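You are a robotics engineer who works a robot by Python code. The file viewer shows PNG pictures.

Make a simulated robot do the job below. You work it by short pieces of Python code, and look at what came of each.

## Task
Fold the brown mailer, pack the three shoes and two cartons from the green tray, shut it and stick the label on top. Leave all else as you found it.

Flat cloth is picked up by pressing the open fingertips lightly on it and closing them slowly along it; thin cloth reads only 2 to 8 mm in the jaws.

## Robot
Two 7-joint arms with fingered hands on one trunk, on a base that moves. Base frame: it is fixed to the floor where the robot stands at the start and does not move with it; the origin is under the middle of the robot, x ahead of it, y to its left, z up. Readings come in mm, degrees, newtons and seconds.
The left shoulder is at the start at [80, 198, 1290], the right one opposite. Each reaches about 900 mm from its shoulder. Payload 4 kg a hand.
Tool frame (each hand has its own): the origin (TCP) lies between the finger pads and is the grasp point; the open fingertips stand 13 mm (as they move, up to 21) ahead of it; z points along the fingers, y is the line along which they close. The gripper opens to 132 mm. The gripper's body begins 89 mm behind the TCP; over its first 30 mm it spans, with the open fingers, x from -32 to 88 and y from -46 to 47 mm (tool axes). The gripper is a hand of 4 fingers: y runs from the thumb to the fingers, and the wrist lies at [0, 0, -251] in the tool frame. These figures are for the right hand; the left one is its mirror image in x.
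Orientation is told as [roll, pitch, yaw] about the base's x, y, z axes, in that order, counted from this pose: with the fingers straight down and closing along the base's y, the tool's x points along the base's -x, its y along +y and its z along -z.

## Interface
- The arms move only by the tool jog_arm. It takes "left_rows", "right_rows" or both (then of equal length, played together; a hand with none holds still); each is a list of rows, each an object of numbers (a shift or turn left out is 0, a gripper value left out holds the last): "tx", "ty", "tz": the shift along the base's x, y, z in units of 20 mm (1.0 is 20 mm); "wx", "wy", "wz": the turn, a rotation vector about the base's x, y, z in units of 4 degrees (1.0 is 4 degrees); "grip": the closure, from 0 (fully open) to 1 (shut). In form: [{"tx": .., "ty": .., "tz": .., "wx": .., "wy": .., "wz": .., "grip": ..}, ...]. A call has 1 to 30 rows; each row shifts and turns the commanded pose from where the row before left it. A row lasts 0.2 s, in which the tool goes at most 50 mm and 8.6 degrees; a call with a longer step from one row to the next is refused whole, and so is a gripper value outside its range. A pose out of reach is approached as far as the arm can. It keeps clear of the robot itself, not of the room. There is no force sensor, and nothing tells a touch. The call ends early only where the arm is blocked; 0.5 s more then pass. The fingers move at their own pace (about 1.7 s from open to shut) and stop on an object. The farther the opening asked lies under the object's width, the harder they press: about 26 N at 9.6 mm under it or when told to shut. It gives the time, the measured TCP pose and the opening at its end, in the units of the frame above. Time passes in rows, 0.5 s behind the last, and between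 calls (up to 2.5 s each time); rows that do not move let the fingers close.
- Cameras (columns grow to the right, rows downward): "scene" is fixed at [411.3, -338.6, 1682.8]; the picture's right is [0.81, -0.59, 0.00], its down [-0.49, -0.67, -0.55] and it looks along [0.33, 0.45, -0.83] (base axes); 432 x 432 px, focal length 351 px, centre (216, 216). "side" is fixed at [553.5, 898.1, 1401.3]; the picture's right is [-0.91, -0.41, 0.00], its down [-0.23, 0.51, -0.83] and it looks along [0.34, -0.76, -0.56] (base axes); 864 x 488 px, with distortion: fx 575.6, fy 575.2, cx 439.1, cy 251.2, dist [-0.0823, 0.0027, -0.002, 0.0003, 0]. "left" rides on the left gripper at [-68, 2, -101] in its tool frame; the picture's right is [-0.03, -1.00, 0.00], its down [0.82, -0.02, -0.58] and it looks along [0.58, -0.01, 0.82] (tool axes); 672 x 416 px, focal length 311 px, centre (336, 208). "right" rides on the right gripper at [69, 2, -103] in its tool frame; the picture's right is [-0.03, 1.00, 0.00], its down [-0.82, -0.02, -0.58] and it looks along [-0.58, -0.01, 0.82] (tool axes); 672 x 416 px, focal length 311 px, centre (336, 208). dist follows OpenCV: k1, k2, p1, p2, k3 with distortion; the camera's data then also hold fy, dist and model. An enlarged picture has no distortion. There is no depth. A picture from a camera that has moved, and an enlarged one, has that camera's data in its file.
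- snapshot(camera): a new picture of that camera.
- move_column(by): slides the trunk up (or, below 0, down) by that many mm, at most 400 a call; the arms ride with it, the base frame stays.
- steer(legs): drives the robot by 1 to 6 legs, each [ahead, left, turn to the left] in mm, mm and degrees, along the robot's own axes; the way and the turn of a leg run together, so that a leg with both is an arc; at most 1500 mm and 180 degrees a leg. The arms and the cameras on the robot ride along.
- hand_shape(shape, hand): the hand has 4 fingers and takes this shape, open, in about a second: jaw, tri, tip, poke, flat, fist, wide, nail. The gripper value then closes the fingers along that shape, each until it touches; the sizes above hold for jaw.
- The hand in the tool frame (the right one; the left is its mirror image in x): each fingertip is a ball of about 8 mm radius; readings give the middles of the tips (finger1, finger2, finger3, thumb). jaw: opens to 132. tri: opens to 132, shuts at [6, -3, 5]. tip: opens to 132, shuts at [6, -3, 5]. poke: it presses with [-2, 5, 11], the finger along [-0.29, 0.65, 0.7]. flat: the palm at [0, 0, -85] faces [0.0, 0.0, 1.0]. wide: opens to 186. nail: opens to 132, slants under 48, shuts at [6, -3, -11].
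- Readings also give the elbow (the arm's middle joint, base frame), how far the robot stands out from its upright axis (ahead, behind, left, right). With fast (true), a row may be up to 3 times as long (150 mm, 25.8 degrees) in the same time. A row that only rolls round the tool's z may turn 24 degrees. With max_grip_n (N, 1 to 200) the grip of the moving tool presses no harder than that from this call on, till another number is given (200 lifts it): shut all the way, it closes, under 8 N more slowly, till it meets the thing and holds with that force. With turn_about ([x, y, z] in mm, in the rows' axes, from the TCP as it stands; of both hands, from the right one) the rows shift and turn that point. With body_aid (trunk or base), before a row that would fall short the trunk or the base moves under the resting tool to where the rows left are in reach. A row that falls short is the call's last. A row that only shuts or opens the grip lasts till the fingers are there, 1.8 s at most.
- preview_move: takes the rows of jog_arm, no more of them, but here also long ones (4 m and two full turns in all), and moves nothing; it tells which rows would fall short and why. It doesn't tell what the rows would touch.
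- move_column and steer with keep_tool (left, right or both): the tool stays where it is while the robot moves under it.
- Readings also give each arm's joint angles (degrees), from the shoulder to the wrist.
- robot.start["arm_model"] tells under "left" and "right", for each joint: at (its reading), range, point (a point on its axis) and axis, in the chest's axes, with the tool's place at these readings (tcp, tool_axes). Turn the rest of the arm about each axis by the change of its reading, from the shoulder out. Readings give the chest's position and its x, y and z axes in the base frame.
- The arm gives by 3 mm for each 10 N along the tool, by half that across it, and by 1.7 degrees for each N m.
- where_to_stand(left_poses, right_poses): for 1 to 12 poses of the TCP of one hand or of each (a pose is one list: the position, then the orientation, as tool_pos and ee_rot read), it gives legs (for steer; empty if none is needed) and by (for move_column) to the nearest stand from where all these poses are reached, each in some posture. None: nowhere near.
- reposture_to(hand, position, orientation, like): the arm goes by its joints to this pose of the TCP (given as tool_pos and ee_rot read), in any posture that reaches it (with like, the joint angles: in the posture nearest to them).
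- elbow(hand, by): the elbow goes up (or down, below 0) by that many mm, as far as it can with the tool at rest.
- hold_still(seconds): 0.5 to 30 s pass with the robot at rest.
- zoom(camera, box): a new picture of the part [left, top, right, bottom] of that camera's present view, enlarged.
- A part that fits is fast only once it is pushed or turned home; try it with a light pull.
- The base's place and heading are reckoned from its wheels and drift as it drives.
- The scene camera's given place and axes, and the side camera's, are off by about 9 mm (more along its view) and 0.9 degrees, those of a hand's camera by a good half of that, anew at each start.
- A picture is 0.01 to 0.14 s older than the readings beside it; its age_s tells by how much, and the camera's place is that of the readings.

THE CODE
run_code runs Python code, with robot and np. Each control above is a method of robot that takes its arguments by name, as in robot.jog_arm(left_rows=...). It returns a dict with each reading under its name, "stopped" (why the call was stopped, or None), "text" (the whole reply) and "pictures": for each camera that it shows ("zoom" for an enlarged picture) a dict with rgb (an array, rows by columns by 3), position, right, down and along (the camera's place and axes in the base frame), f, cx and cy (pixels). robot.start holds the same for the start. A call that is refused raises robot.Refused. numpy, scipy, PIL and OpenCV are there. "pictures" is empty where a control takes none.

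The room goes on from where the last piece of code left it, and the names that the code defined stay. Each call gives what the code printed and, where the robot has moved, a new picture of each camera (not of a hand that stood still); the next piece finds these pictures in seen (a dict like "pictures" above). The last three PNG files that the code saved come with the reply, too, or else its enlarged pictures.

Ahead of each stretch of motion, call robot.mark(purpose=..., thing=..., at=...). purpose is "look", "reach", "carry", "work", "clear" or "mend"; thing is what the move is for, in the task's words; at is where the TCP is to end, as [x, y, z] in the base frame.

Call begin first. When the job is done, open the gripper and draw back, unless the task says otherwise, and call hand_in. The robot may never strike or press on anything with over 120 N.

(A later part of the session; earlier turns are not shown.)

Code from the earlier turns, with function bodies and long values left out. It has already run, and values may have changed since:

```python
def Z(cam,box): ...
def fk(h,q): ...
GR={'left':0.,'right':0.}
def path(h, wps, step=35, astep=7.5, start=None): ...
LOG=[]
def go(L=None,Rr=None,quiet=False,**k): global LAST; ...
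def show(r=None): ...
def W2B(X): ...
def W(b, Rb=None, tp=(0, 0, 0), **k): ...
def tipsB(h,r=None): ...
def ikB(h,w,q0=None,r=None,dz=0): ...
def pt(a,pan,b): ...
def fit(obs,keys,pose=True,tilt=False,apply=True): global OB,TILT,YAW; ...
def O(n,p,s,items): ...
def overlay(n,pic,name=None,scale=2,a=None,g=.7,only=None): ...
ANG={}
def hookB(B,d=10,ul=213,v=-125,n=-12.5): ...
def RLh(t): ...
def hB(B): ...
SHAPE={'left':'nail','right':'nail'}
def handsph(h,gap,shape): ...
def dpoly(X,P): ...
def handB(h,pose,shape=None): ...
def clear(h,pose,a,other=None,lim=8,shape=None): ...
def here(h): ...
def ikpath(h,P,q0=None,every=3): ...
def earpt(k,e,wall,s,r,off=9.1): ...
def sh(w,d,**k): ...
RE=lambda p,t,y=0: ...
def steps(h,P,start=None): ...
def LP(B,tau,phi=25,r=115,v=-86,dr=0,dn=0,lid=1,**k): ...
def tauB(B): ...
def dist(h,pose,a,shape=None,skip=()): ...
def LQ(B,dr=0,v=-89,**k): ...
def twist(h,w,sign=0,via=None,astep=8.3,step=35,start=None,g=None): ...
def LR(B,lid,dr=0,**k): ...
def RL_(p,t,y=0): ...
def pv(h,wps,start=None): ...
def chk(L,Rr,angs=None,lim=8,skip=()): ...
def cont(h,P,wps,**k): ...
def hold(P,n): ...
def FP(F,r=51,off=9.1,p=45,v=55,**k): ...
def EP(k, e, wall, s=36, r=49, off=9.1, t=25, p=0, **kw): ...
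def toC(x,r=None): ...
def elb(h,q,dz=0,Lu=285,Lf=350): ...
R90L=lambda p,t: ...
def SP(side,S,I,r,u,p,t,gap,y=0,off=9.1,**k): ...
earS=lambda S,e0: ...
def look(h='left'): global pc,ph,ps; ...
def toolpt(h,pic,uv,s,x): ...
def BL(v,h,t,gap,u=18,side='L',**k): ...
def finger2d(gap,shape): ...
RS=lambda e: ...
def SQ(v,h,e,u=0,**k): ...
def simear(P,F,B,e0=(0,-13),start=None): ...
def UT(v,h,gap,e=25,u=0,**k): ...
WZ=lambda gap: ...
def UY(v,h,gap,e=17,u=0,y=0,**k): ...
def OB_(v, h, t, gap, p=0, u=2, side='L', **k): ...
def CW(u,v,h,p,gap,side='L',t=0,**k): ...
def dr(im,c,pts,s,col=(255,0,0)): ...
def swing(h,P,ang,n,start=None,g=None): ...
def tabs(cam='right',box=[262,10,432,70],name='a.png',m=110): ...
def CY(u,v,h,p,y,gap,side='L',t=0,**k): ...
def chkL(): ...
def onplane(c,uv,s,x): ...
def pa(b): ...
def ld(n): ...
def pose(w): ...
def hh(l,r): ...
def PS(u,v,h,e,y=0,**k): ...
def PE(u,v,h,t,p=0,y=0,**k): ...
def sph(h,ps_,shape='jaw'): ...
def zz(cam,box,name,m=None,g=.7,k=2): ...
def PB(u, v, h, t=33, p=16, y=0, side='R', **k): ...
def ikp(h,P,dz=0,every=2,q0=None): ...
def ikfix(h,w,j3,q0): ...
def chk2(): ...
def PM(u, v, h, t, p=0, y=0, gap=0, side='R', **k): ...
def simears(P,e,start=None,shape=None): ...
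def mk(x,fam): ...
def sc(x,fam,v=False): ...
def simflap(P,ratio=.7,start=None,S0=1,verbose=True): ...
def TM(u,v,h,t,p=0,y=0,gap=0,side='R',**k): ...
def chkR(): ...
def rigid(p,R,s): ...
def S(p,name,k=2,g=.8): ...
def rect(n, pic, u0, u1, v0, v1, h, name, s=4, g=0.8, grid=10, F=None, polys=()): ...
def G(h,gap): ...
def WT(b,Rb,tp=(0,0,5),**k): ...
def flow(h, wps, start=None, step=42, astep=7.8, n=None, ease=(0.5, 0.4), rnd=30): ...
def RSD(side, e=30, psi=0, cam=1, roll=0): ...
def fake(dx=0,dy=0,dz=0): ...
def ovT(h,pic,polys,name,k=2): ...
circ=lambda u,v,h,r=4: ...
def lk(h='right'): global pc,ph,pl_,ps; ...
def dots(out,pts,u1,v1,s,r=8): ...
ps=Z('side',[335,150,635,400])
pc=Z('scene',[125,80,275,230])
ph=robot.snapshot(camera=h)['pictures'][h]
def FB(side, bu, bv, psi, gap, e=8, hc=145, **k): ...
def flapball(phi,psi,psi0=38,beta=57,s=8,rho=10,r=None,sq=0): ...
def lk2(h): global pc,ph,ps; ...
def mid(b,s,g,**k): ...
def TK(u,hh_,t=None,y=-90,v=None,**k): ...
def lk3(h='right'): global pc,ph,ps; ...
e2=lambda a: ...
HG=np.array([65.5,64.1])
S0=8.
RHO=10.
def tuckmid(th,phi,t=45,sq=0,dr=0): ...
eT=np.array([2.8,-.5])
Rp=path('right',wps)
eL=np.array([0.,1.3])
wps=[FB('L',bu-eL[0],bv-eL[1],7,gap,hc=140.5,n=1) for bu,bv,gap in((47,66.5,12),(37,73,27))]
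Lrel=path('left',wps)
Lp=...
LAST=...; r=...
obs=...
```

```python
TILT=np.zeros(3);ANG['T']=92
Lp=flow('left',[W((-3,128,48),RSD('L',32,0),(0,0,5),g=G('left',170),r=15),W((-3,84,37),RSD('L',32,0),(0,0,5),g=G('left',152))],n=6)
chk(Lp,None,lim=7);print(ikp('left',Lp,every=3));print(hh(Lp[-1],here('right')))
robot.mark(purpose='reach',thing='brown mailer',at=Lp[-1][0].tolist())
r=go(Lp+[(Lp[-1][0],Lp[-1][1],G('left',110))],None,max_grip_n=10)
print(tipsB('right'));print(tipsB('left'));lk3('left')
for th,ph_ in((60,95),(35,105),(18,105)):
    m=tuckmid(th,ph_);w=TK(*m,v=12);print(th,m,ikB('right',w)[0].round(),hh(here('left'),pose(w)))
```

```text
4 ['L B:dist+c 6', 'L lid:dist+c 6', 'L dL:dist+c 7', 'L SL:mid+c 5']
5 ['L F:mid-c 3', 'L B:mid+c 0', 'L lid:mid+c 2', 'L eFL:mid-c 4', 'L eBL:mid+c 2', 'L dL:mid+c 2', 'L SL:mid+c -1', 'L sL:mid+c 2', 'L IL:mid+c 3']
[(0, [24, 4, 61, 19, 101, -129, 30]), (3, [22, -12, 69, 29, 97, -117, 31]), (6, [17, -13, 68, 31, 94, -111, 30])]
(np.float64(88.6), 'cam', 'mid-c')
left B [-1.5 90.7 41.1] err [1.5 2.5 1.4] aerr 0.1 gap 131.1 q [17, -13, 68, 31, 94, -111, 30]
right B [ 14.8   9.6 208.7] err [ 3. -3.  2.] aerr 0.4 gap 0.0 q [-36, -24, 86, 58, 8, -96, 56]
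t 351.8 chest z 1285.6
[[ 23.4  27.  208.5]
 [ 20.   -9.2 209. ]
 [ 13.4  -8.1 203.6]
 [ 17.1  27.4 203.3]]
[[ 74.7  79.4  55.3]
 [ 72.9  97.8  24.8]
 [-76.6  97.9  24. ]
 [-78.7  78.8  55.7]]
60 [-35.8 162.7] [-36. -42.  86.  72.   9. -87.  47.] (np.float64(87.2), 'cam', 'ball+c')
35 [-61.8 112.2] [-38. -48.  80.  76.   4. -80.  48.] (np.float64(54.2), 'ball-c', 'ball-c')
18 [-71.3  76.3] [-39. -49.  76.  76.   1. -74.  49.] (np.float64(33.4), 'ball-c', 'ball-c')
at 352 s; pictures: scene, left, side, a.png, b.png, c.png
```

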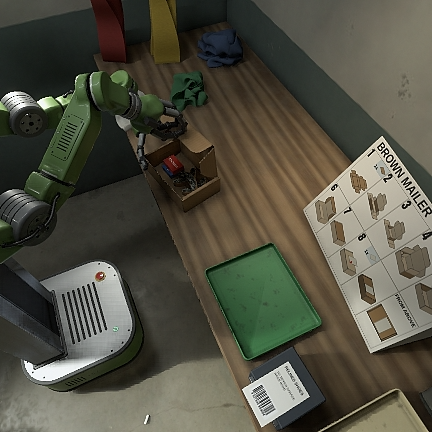

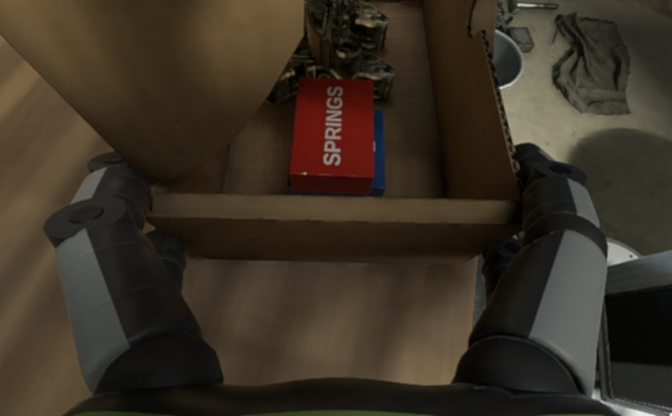

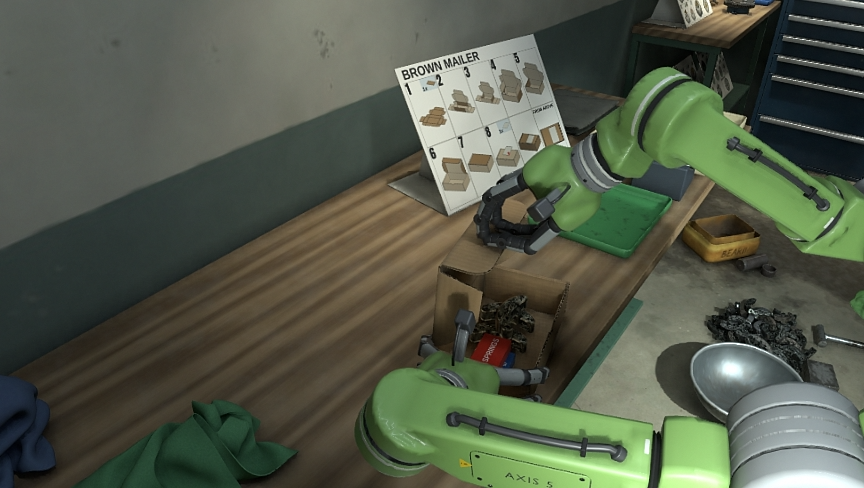

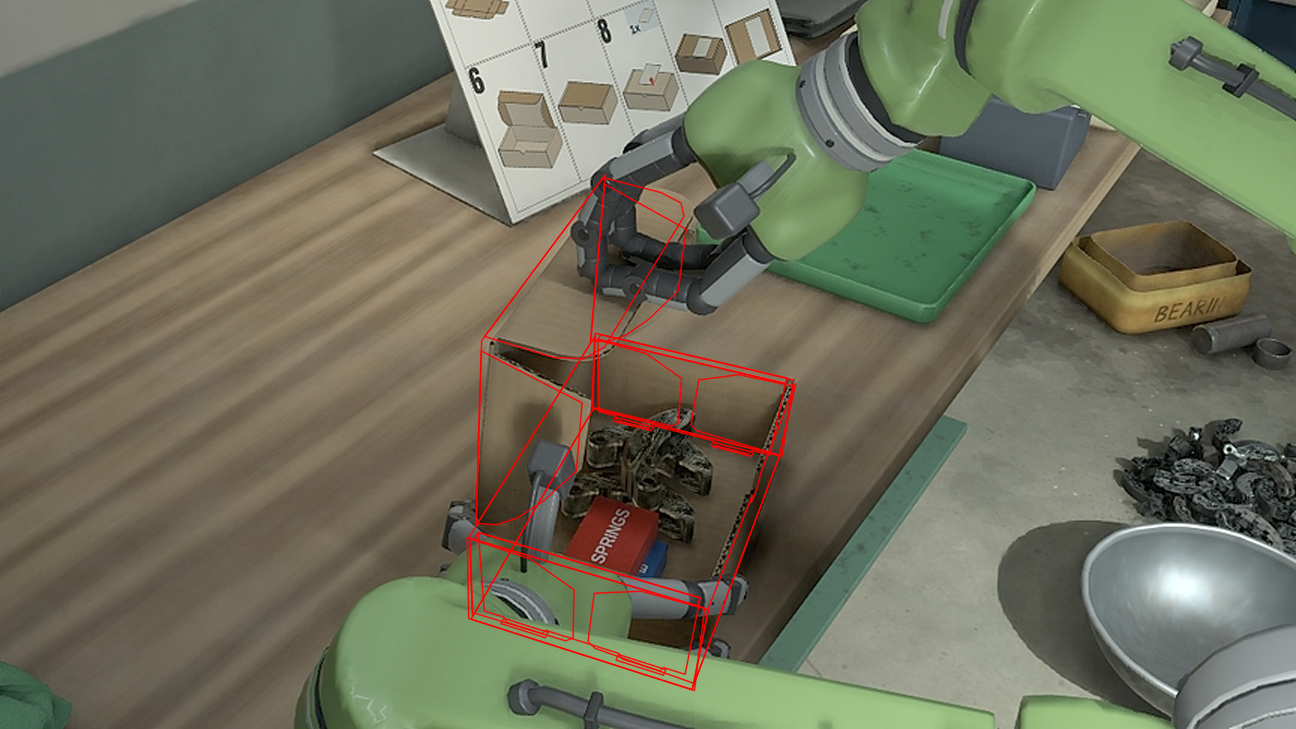

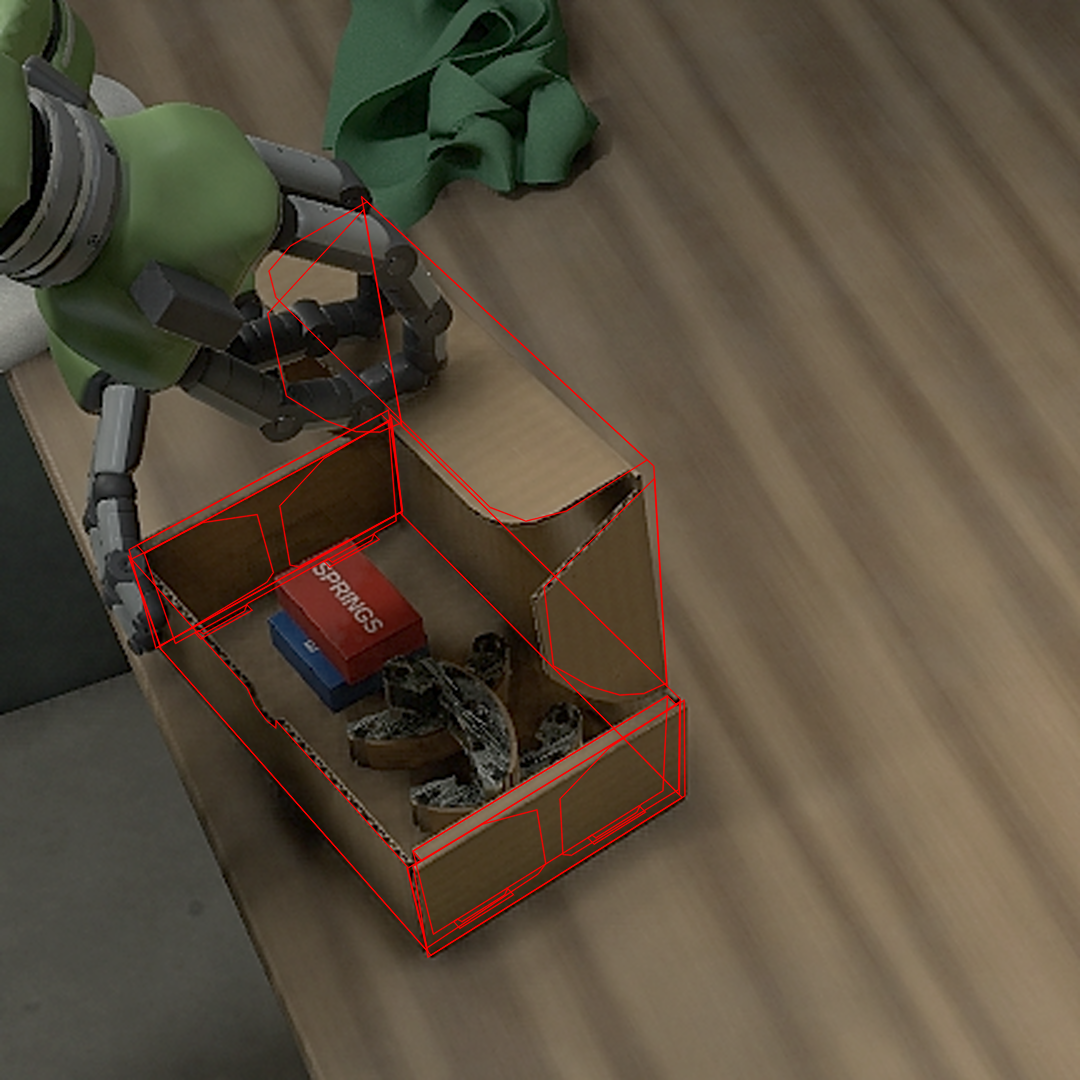

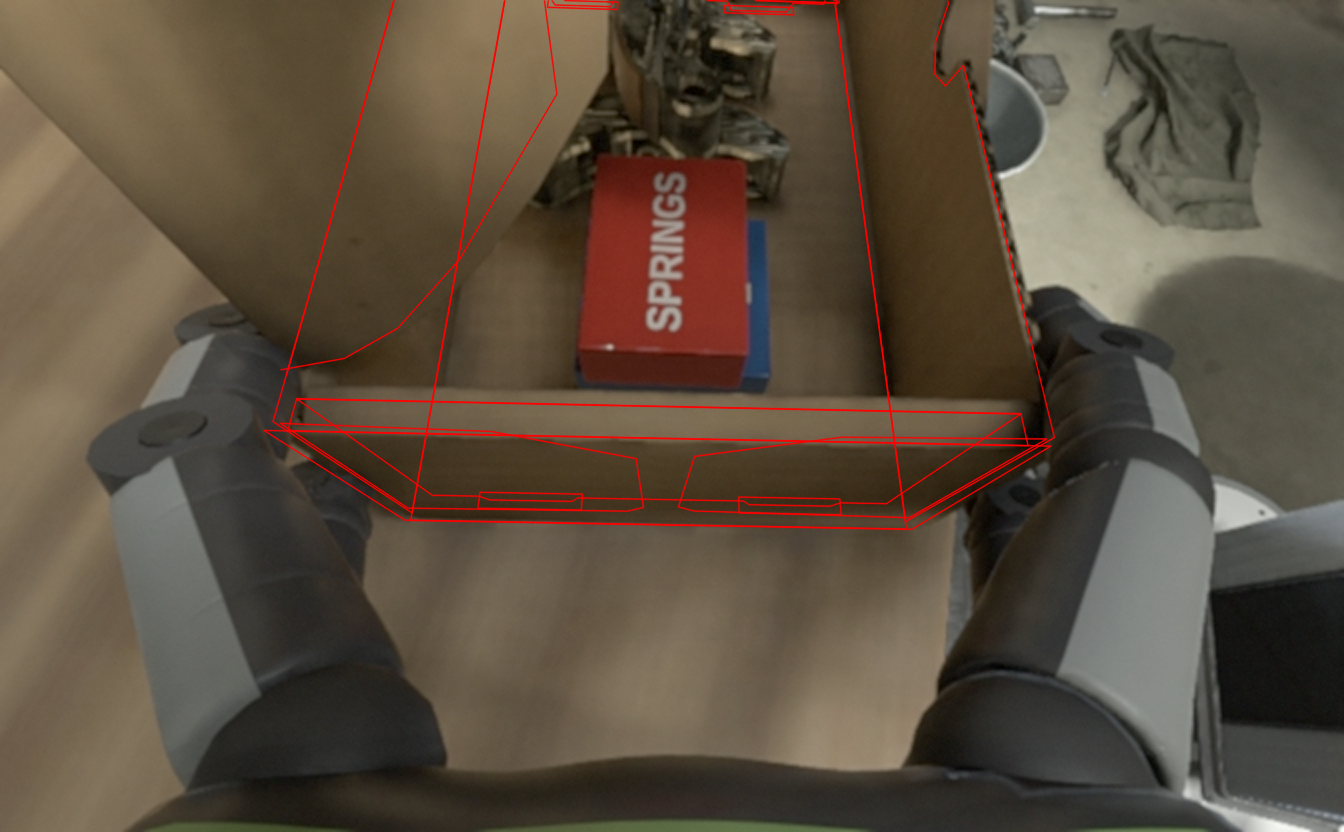

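```python
obs=O('scene',pc,2.5,[('dR',(231.7,-150.2),(535,600)),('lid',(257.5,-96),(640,477)),('T',(315,-72),(492,519)),('F',(-129,105),(130,552)),('SR',(-67.5,-107),(430,956)),('SR',(-67.5,-171),(413,866)),('SR',(67.5,-171),(686,699)),('SR',(67.5,-107),(685,799)),('F',(-129,-11),(277,718))])
obs+=O('side',ps,1.5,[('dL',(231.7,150.2),(590,402)),('lid',(257.5,96),(490,340)),('SR',(-67.5,-171),(791,380))])
ANG['B']=91
fit(obs,['lid','dL','dR','F','T']);print(tipsB('right'))
for k in('lid',):print(pt(ANG,'lid',(129,0,1.1)),pt(ANG,'lid',(257.5,0,1.1)),pt(ANG,'T',(315,0,1.1)))
A=np.array(LAST['chest axes']).T;c=np.array(LAST['chest position'])
print('elbow now',A.T@(np.array(LAST['right_elbow'])-c))
for r_ in LOG:
    if r_['stopped']:
        A=np.array(r_['chest axes']).T;c=np.array(r_['chest position'])
        print(r_['stopped'][:60],[(x,np.round(A.T@(np.array(r_[x+'_elbow'])-c)).tolist(),np.round(r_[x+'_joint angles'][:4]).tolist()) for x in('left','right')])
```

```text
T [105.7   8.6] yaw-T 13.0 tilt [ 0.  0. -0.] {'lid': 2.8, 'dL': 98.8, 'dR': 86.8, 'F': 85.9, 'T': 92.1}
res [0.5 0.9 4.6 1.1 0.9 0.7 0.6 1.4 0.7 0.4 0.5 1. ]
[[ 21.6  28.  208.5]
 [ 18.6  -8.2 209. ]
 [ 11.9  -7.2 203.6]
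 [ 15.3  28.3 203.3]]
[64.9  0.  64.1] [ 56.3   0.  192.3] [ -0.9   0.  186.3]
elbow now [ 160.6 -140.2 -198.6]
stopped in row 12 (left hand): the arm was blocked (arm near [('left', [55.0, 195.0, -258.0], [2.0, -45.0, 67.0, 98.0]), ('right', [238.0, -240.0, -239.0], [14.0, 4.0, 49.0, 28.0])]
stopped in row 12 (left hand): the arm was blocked (arm near [('left', [-24.0, 191.0, -265.0], [4.0, -54.0, 53.0, 112.0]), ('right', [228.0, -122.0, -254.0], [-26.0, 6.0, 42.0, 56.0])]
stopped in row 3 (left hand): the arm was blocked (arm near  [('left', [33.0, 192.0, -264.0], [6.0, -49.0, 64.0, 98.0]), ('right', [231.0, -122.0, -248.0], [-26.0, 6.0, 43.0, 54.0])]
stopped in row 10 (right hand): the arm was blocked; the com [('left', [127.0, 199.0, -257.0], [2.0, -30.0, 67.0, 69.0]), ('right', [98.0, -204.0, -229.0], [16.0, -43.0, 83.0, 58.0])]
at 352 s; pictures: none, as the robot has not moved
```

```python
for r_ in LOG:
    if r_['stopped']: print(r_['stopped'])
print(fk('right',LAST['right_joint angles'])[2].round())
HG=np.array([64.,64.1])
for dz in(0,60,120):
  for t,y in((45,-90),(45,-98),(38,-90),(38,-98)):
    o=[]
    for th,ph_ in((60,95),(18,105)):
        m=tuckmid(th,ph_,t=t);w=TK(*m,v=12,t=t,y=y);q,e=ikB('right',w,dz=dz);o.append((q.round().astype(int).tolist(),fk('right',q)[2][3].round().tolist()))
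    print(dz,t,y,o)
```

```text
stopped in row 12 (left hand): the arm was blocked (arm near the robot's body); the commanded pose is now the measured one
stopped in row 12 (left hand): the arm was blocked (arm near the robot's body); the commanded pose is now the measured one
stopped in row 3 (left hand): the arm was blocked (arm near the robot's body); the commanded pose is now the measured one
stopped in row 10 (right hand): the arm was blocked; the commanded pose is now the measured one
[[  79. -198.  100.]
 [  79. -198.    0.]
 [  24. -237. -154.]
 [ 159. -141. -200.]
 [ 242.  -81. -182.]
 [ 388.   23.  -79.]
 [ 438.   28. -128.]]
0 45 -90 [([-36, -42, 86, 72, 9, -88, 48], [104.0, -180.0, -221.0]), ([-39, -49, 76, 76, 0, -74, 50], [66.0, -208.0, -243.0])]
0 45 -98 [([-40, -39, 86, 68, 3, -92, 60], [111.0, -171.0, -219.0]), ([-43, -46, 77, 72, -6, -80, 64], [77.0, -200.0, -242.0])]
0 38 -90 [([-34, -36, 89, 64, 16, -98, 49], [125.0, -166.0, -208.0]), ([-37, -45, 81, 71, 9, -84, 49], [84.0, -194.0, -234.0])]
0 38 -98 [([-38, -33, 89, 62, 12, -101, 61], [131.0, -158.0, -206.0]), ([-40, -43, 81, 67, 4, -88, 62], [92.0, -187.0, -232.0])]
60 45 -90 [([-36, -41, 79, 70, 4, -78, 47], [95.0, -187.0, -238.0]), ([-39, -45, 69, 71, -5, -64, 50], [65.0, -209.0, -258.0])]
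60 45 -98 [([-40, -39, 79, 67, -2, -83, 60], [103.0, -178.0, -236.0]), ([-43, -42, 70, 67, -11, -71, 65], [76.0, -201.0, -257.0])]
60 38 -90 [([-34, -37, 82, 64, 12, -88, 47], [115.0, -173.0, -227.0]), ([-37, -43, 73, 67, 4, -74, 48], [81.0, -196.0, -250.0])]
60 38 -98 [([-38, -34, 82, 61, 7, -91, 59], [122.0, -165.0, -225.0]), ([-40, -40, 74, 64, -1, -79, 62], [90.0, -189.0, -248.0])]
120 45 -90 [([-36, -39, 71, 67, -1, -68, 46], [91.0, -190.0, -253.0]), ([-39, -40, 61, 65, -11, -55, 52], [69.0, -206.0, -272.0])]
120 45 -98 [([-40, -36, 71, 63, -7, -73, 61], [100.0, -181.0, -252.0]), ([-43, -37, 61, 62, -17, -62, 68], [80.0, -198.0, -272.0])]
120 38 -90 [([-34, -35, 75, 61, 7, -78, 46], [110.0, -177.0, -244.0]), ([-37, -38, 65, 62, -1, -64, 48], [84.0, -195.0, -265.0])]
120 38 -98 [([-38, -33, 75, 59, 2, -82, 58], [117.0, -169.0, -242.0]), ([-40, -36, 66, 59, -6, -69, 62], [92.0, -187.0, -263.0])]
at 352 s; pictures: none, as the robot has not moved
```

```python
HG=np.array([63.5,64.1]);DR=-4.5
def tuckmid(th,phi,t=45,rho=10.5,dr=None):
    dr=DR if dr is None else dr
    al=180-th;ga=al+phi;nu=ga-90;tau=90+t;cr=HG+128.5*e2(al);half=4.7*e2(tau+90)
    r=57.5-S0-9*np.radians((nu-tau)+56)+dr
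    if nu<=tau: return cr+r*e2(ga)+rho*e2(nu)-half
    return cr+(r-9.4)*e2(ga)+rho*e2(nu)+half
p,R,g=here('right');m0=W2B(p+R@np.array([0,0,5.]));print('cmd mid',m0,'model',tuckmid(86.2,92,rho=14.5))
eT=np.array([3.,1.5]);VT=m0[1]
wps=[]
for th,ph_,t,y,rho in((83,92,45,-97.5,14),(76,93,44,-96.5,13.5),(68,94,43,-95.5,12.5),(61,94,42,-94.5,12),(58,94,42,-94,11.5)):
    m=tuckmid(th,ph_,t,rho)-eT;wps.append(TK(*m,t=t,y=y,n=1));print(m,np.linalg.norm(m-HG))
Rp=path('right',wps);print(ikp('right',Rp,every=2))
robot.mark(purpose='work',thing='lid of the mailer',at=Rp[-1][0].tolist())
r=go(None,Rp);print(tipsB('right'));ANG['lid']=180-58-91-90+90-0;ANG['lid']=31;ANG['T']=94;lk3('left')
```

```text
cmd mid [ 13.8  13.1 203.1] model [ 14.7 205.8]
[  4.6 200.7] 148.786963524011
[ -9.8 191.6] 147.11242497653373
[-24.6 179.1] 144.912562340993
[-36.4 167.7] 143.9196928901524
[-40.9 162.2] 143.2603806733571
[(0, [-36, -24, 86, 58, 7, -96, 56]), (2, [-37, -30, 87, 62, 8, -96, 56]), (4, [-38, -37, 87, 67, 9, -95, 55]), (5, [-38, -39, 87, 68, 9, -94, 55])]
left B [-4.9 89.7 40.9] err [0.5 0.7 1.2] aerr 0.2 gap 124.3 q [17, -13, 68, 31, 94, -111, 30]
right B [-44.   10.8 168. ] err [ 0.3 -2.6  2.1] aerr 0.6 gap 0.0 q [-37, -39, 87, 69, 10, -94, 54]
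t 353.2 chest z 1284.7
[[-35.9  28.1 167.6]
 [-37.5  -7.6 167.8]
 [-44.5  -6.9 162.7]
 [-43.1  28.8 162.8]]
at 353 s; pictures: scene, right, left, side, a.png, b.png, c.png
```

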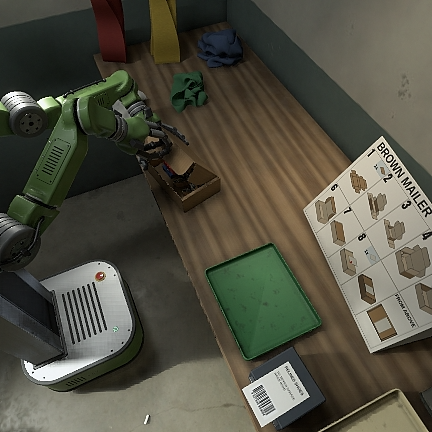

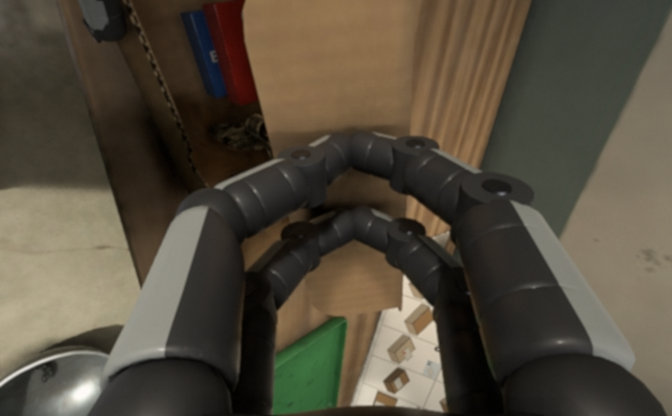

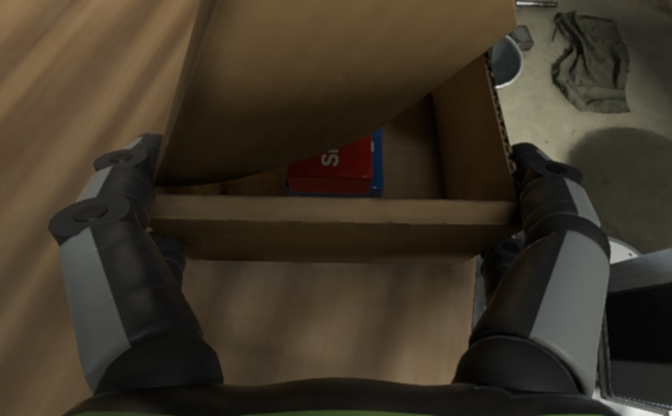

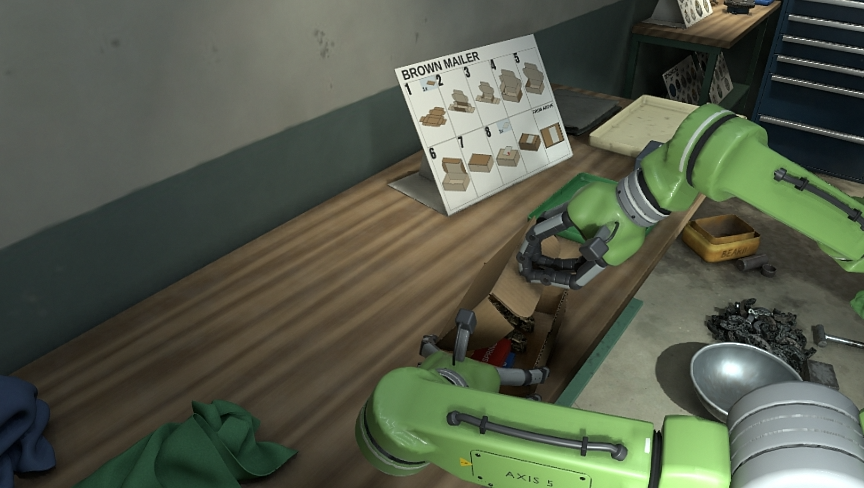

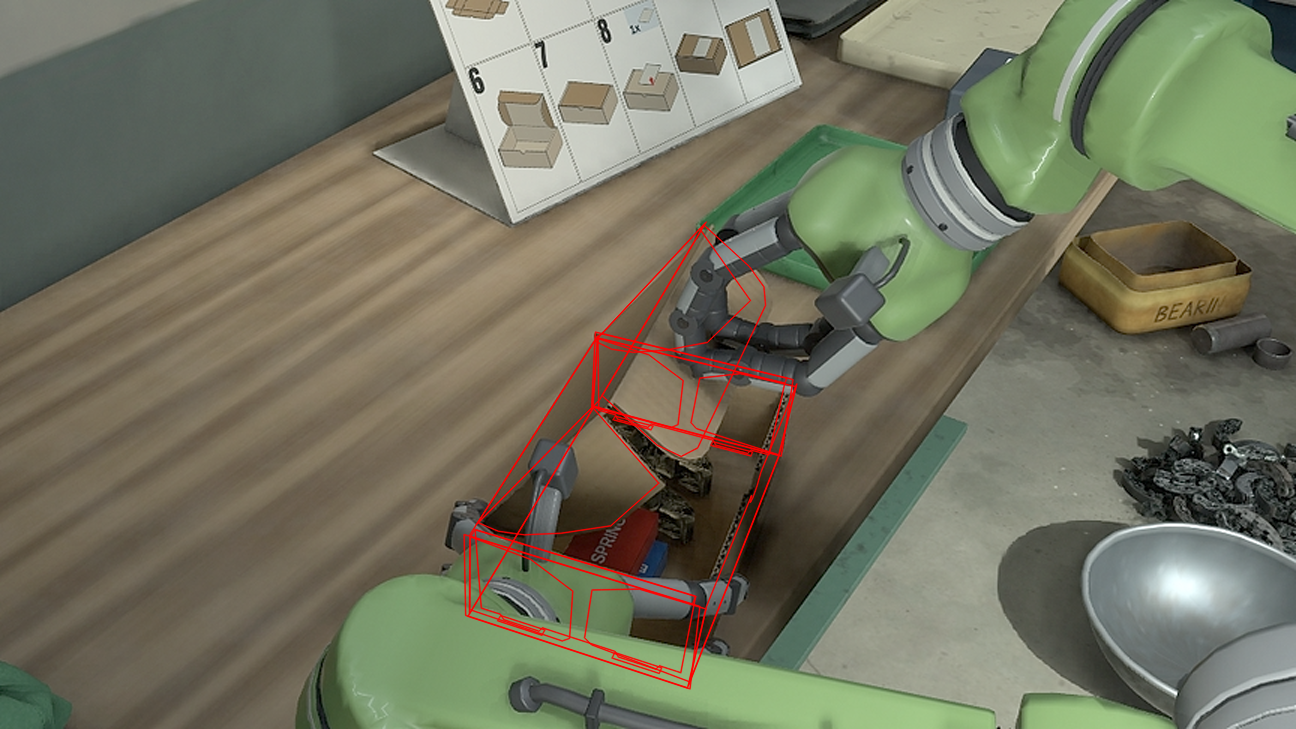

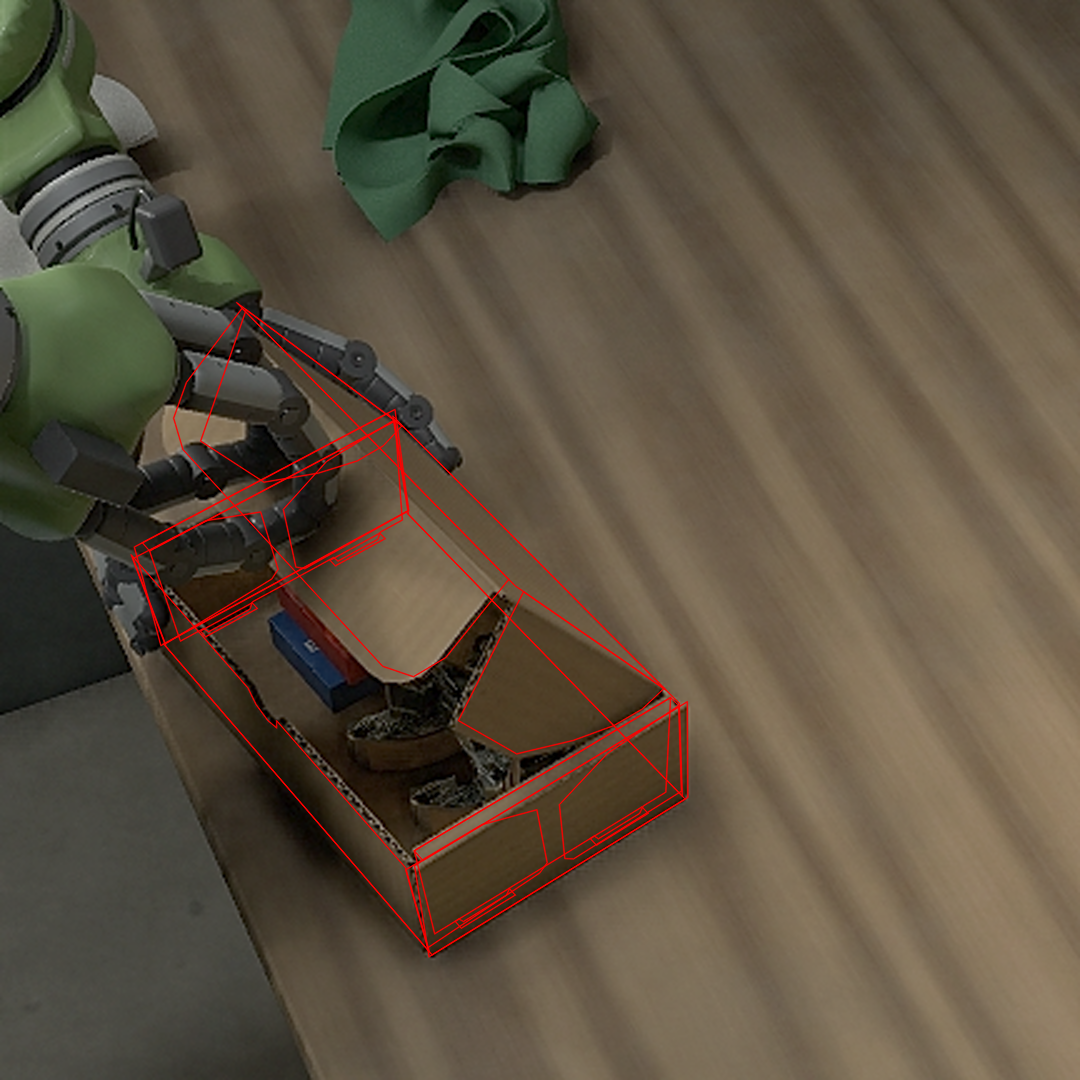

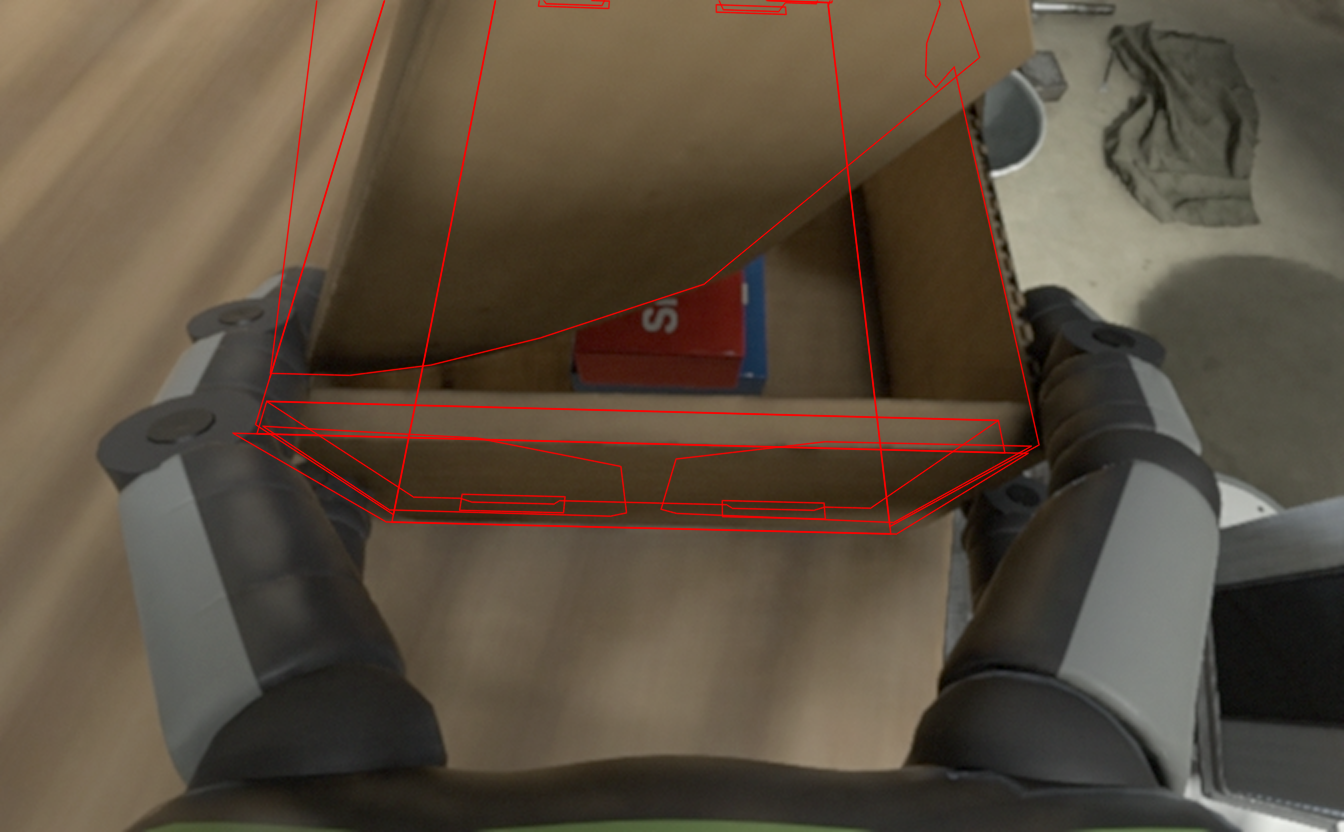

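```python
print(tipsB('left'),LAST['left_fingertips'])
z1=Z('scene',[170,160,230,220]);S(z1,'a.png',2.5,.6)
z2=Z('side',[470,215,610,345]);S(z2,'b.png',1.5,.6)
z3=Z('left',[100,100,260,260]);S(z3,'c.png',1.5,.5)
```

```text
[[ 69.2  78.7  55.3]
 [ 69.5  97.6  24.9]
 [-79.   95.6  24.1]
 [-80.6  77.4  55.5]] [[-18.2, 74.0, 2.4], [17.6, 74.4, 2.6], [17.5, -74.1, 3.1], [-18.7, -75.8, 1.8]]
at 353 s; pictures: a.png, b.png, c.png
```

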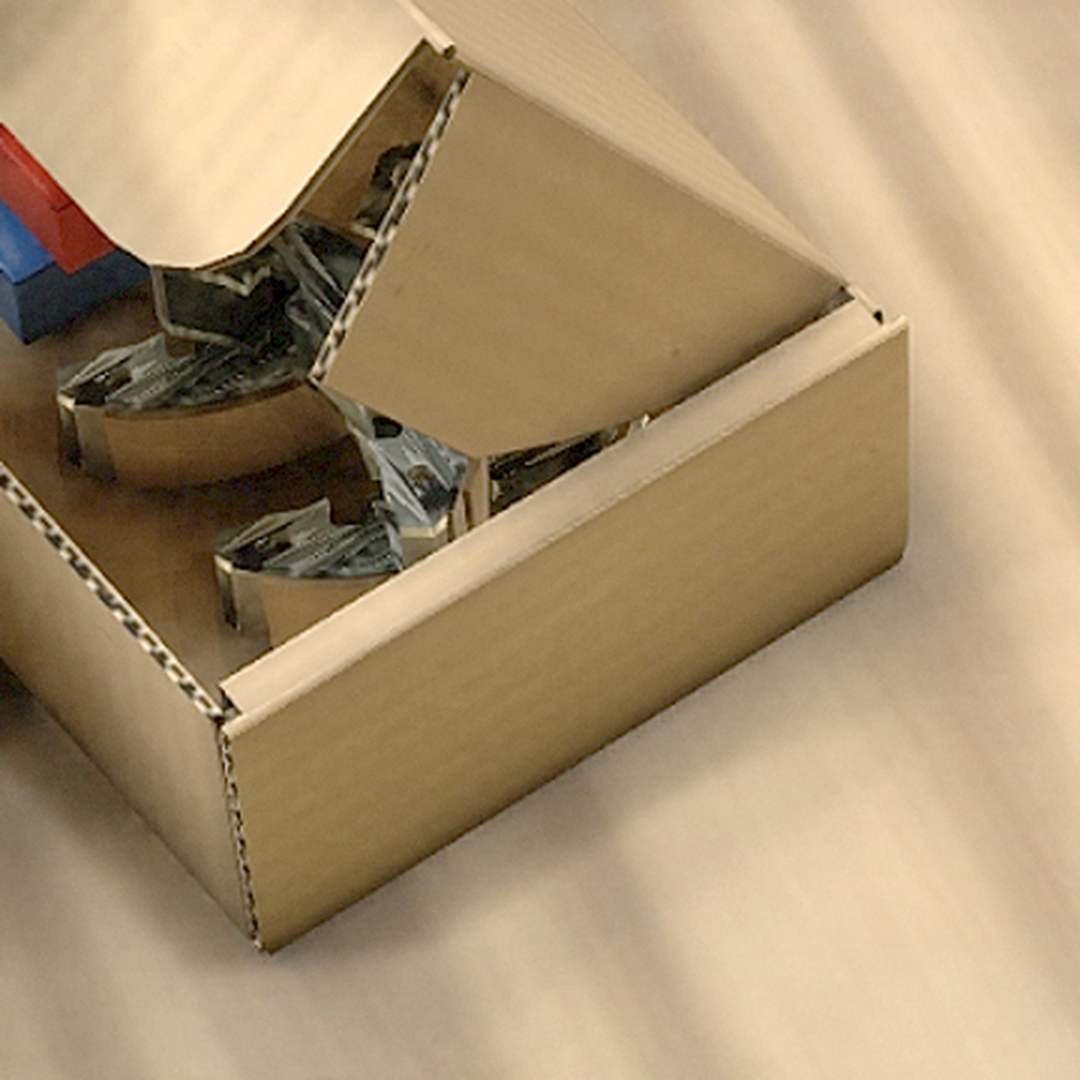

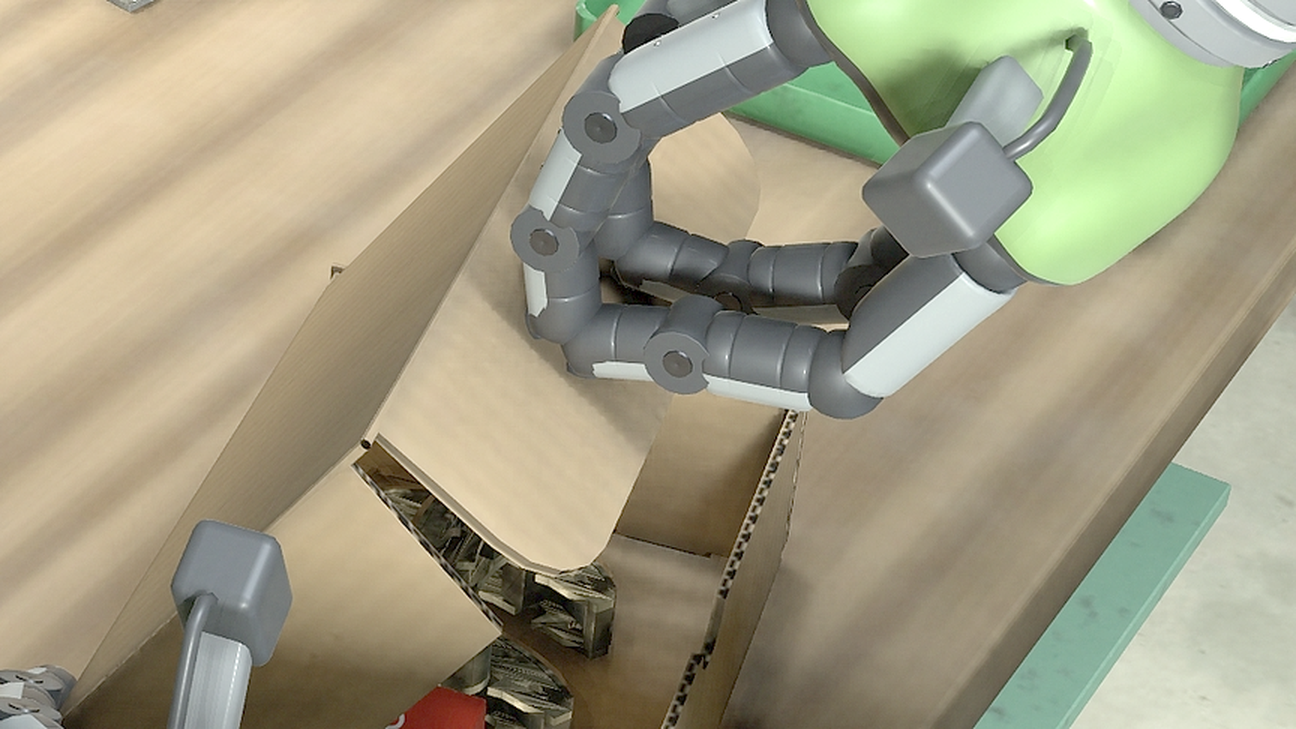

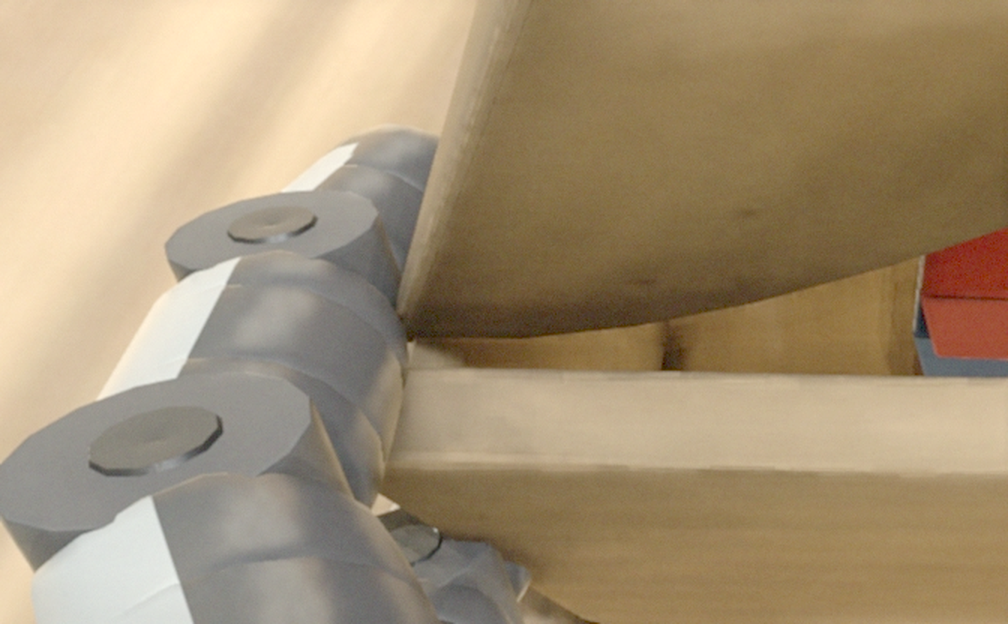

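```python
ANG['F']=89.5
obs=O('scene',z1,2.5,[('lid',(257.5,-96,1.1),(450,48)),('T',(295,-92,1.1),(268,240)),('T',(315,-72,0),(150,263)),('dR',(231.7,-150.2,1.1),(316,378)),('dR',(186,-150.2,0),(485,459)),('SR',(-67.5,-171,1.1),(226,728)),('SR',(67.5,-171,1.1),(905,317)),('SR',(-67.5,-107,0),(265,950)),('SR',(67.5,-107,0),(906,560)),('lid',(129,-96,1.1),(845,287))])
obs+=O('side',z2,1.5,[('lid',(257.5,96,1.1),(366,443)),('T',(295,92,1.1),(507,553)),('T',(315,72,0),(605,553)),('dL',(231.7,150.2,1.1),(501,634)),('lid',(257.5,-96,1.1),(612,9)),('SR',(-67.5,-171,1.1),(800,408))])
fit(obs,['lid','dL','dR','T','B'])
def rep():
    hg,cr,tp=pt(ANG,'lid',(129,0,1.1)),pt(ANG,'lid',(257.5,0,1.1)),pt(ANG,'T',(315,0,1.1));tb=tipsB('right')
    er=(tp-cr)/57.5;nn=np.array([er[2],0,-er[0]])
    print('hinge',hg,'crease',cr,'tip',tp,'theta %.1f phi %.1f'%(180-ANG['B']-ANG['lid'],ANG['T']),'tip radius %.1f'%np.linalg.norm(tp-hg))
    print('balls r,n',[(round(float((b-cr)@er),1),round(float((b-cr)@nn),1)) for b in tb],'d',np.linalg.norm((tb.mean(0)-hg)[[0,2]]))
rep();overlay('scene',z1,'a.png',2.5);overlay('side',z2,'b.png',1.5)
```

```text
T [105.1   8.2] yaw-T 13.3 tilt [ 0.  0. -0.] {'lid': 33.1, 'dL': 101.7, 'dR': 88.0, 'T': 92.9, 'B': 91.2}
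res [0.5 2.4 4.5 0.8 1.5 0.6 0.8 1.1 1.1 1.  0.3 0.6 0.9 0.3 1.1 9.5]
hinge [64.6  0.  64.1] crease [ -7.8   0.  170.2] tip [-53.5   0.  135.4] theta 55.7 phi 92.9 tip radius 138.1
balls r,n [(23.3, 14.4), (24.7, 15.7), (33.3, 15.8), (32.0, 15.0)] d 145.18215955859773
at 353 s; pictures: a.png, b.png
```

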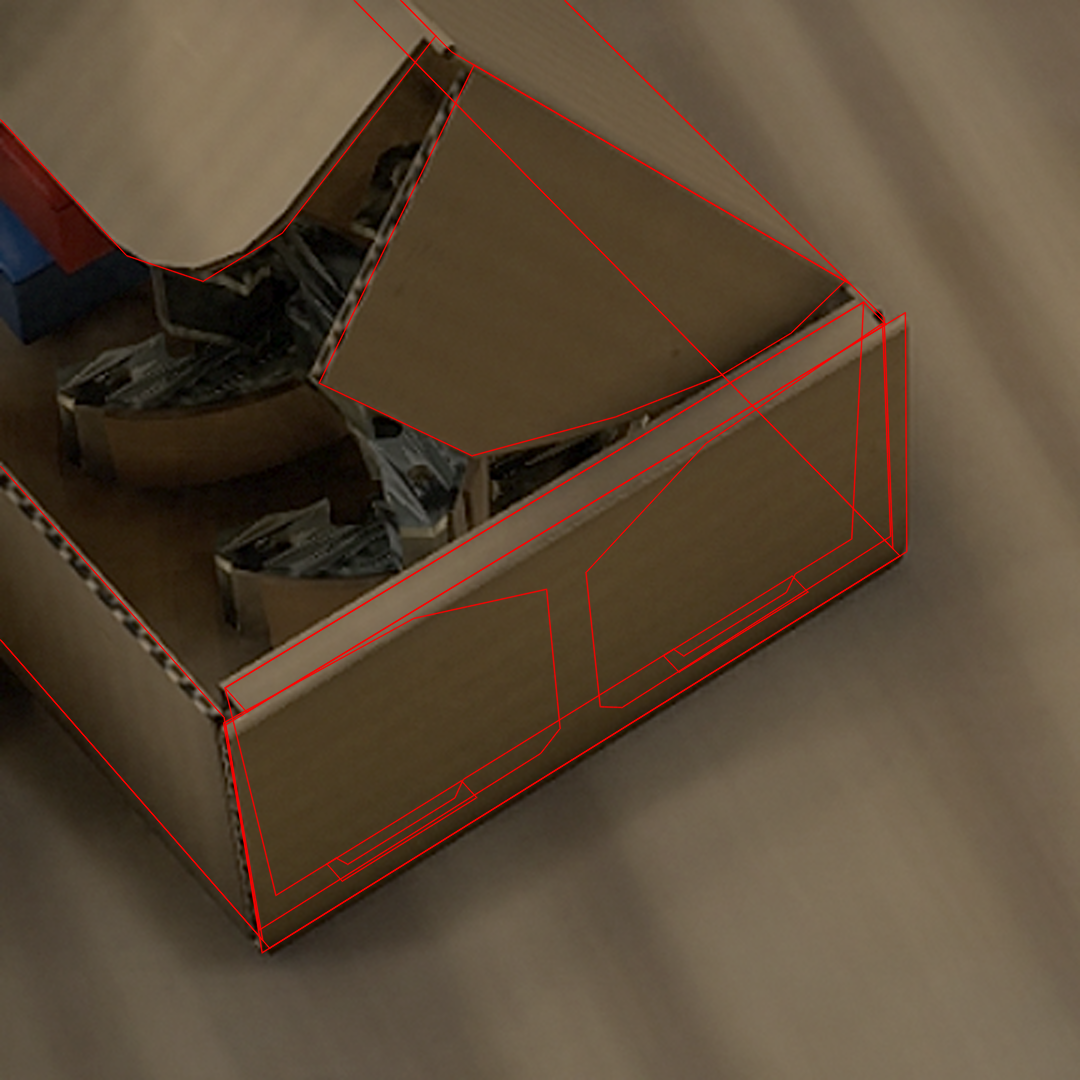

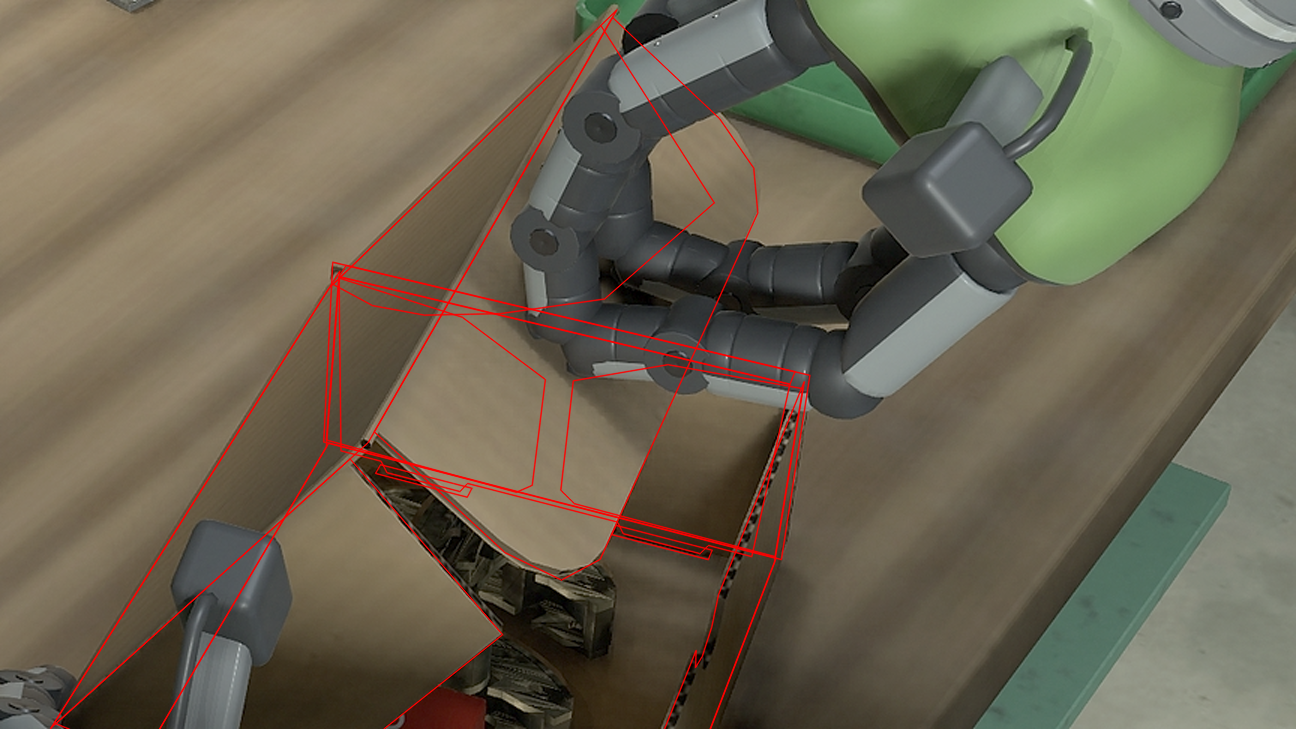

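```python
HG=np.array([61.3,66.]);RR=22.5
def tm2(th,phi,t,push=0,rho=10.5):
    al=180-th;ga=al+phi;nu=ga-90;tau=90+t;cr=HG+128.5*e2(al);half=4.7*e2(tau+90)
    r=RR-9*np.radians(nu-tau+5)
    return cr+r*e2(ga)+(rho-push)*e2(nu)+half-np.array([3.,-.5])
p,R,g=here('right');m0=W2B(p+R@np.array([0,0,5.]));print('cmd mid',m0,'model',tm2(55.7,93,42,3.7))
VT=m0[1];wps=[]
for th,ph_,t,y,pu in((53,93,42.5,-93.5,5),(47,94,44,-93,6.5),(41,96,45.5,-92.5,8),(36,98,46.5,-92,9)):
    m=tm2(th,ph_,t,pu);wps.append(TK(*m,t=t,y=y,n=1));print(m,np.linalg.norm(m-HG))
Rp=path('right',wps);print(ikp('right',Rp,every=2))
pl,Rl,gl=here('left')
robot.mark(purpose='work',thing='lid of the mailer',at=Rp[-1][0].tolist())
r=go([(pl,Rl,G('left',136))]*len(Rp),Rp,max_grip_n=200);print(tipsB('right'),tipsB('left'));ANG['lid']=180-36-ANG['B'];ANG['T']=98
def lk4():
    global z1,z2,z3
    z1=Z('scene',[150,155,230,235]);overlay('scene',z1,'a.png',2.5,g=.55)
    z2=Z('side',[470,235,610,365]);overlay('side',z2,'b.png',1.5,g=.55)
    z3=robot.snapshot(camera='left')['pictures']['left'];S(z3,'c.png',2,.55)
lk4()
```

```text
cmd mid [-40.2  13.6 162.2] model [-39.6 161.3]
[-43. 156.] 137.70778657797655
[-50.1 144.4] 136.25094733321916
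[-55.6 132.3] 134.42084992656703
[-59.3 122.3] 133.0676516388455
[(0, [-38, -39, 87, 68, 9, -94, 55]), (2, [-38, -43, 84, 73, 6, -89, 53]), (4, [-39, -46, 80, 76, 1, -81, 52])]
left B [-5.2 90.1 40.7] err [-0.9  0.8  1. ] aerr 0.4 gap 139.9 q [17, -13, 68, 31, 93, -111, 30]
right B [-62.6  12.4 128. ] err [ 0.3 -1.4  2.2] aerr 0.4 gap 0.0 q [-39, -47, 80, 77, 2, -81, 51]
t 354.4 chest z 1285.8
[[-55.7  30.6 128.9]
 [-55.4  -5.8 128.6]
 [-62.   -5.5 122.9]
 [-62.1  30.3 122.7]] [[ 77.8  80.1  56.8]
 [ 76.8  98.5  24.4]
 [-84.8  96.9  23.6]
 [-86.5  79.1  55.7]]
at 354 s; pictures: scene, right, left, side, a.png, b.png, c.png
```

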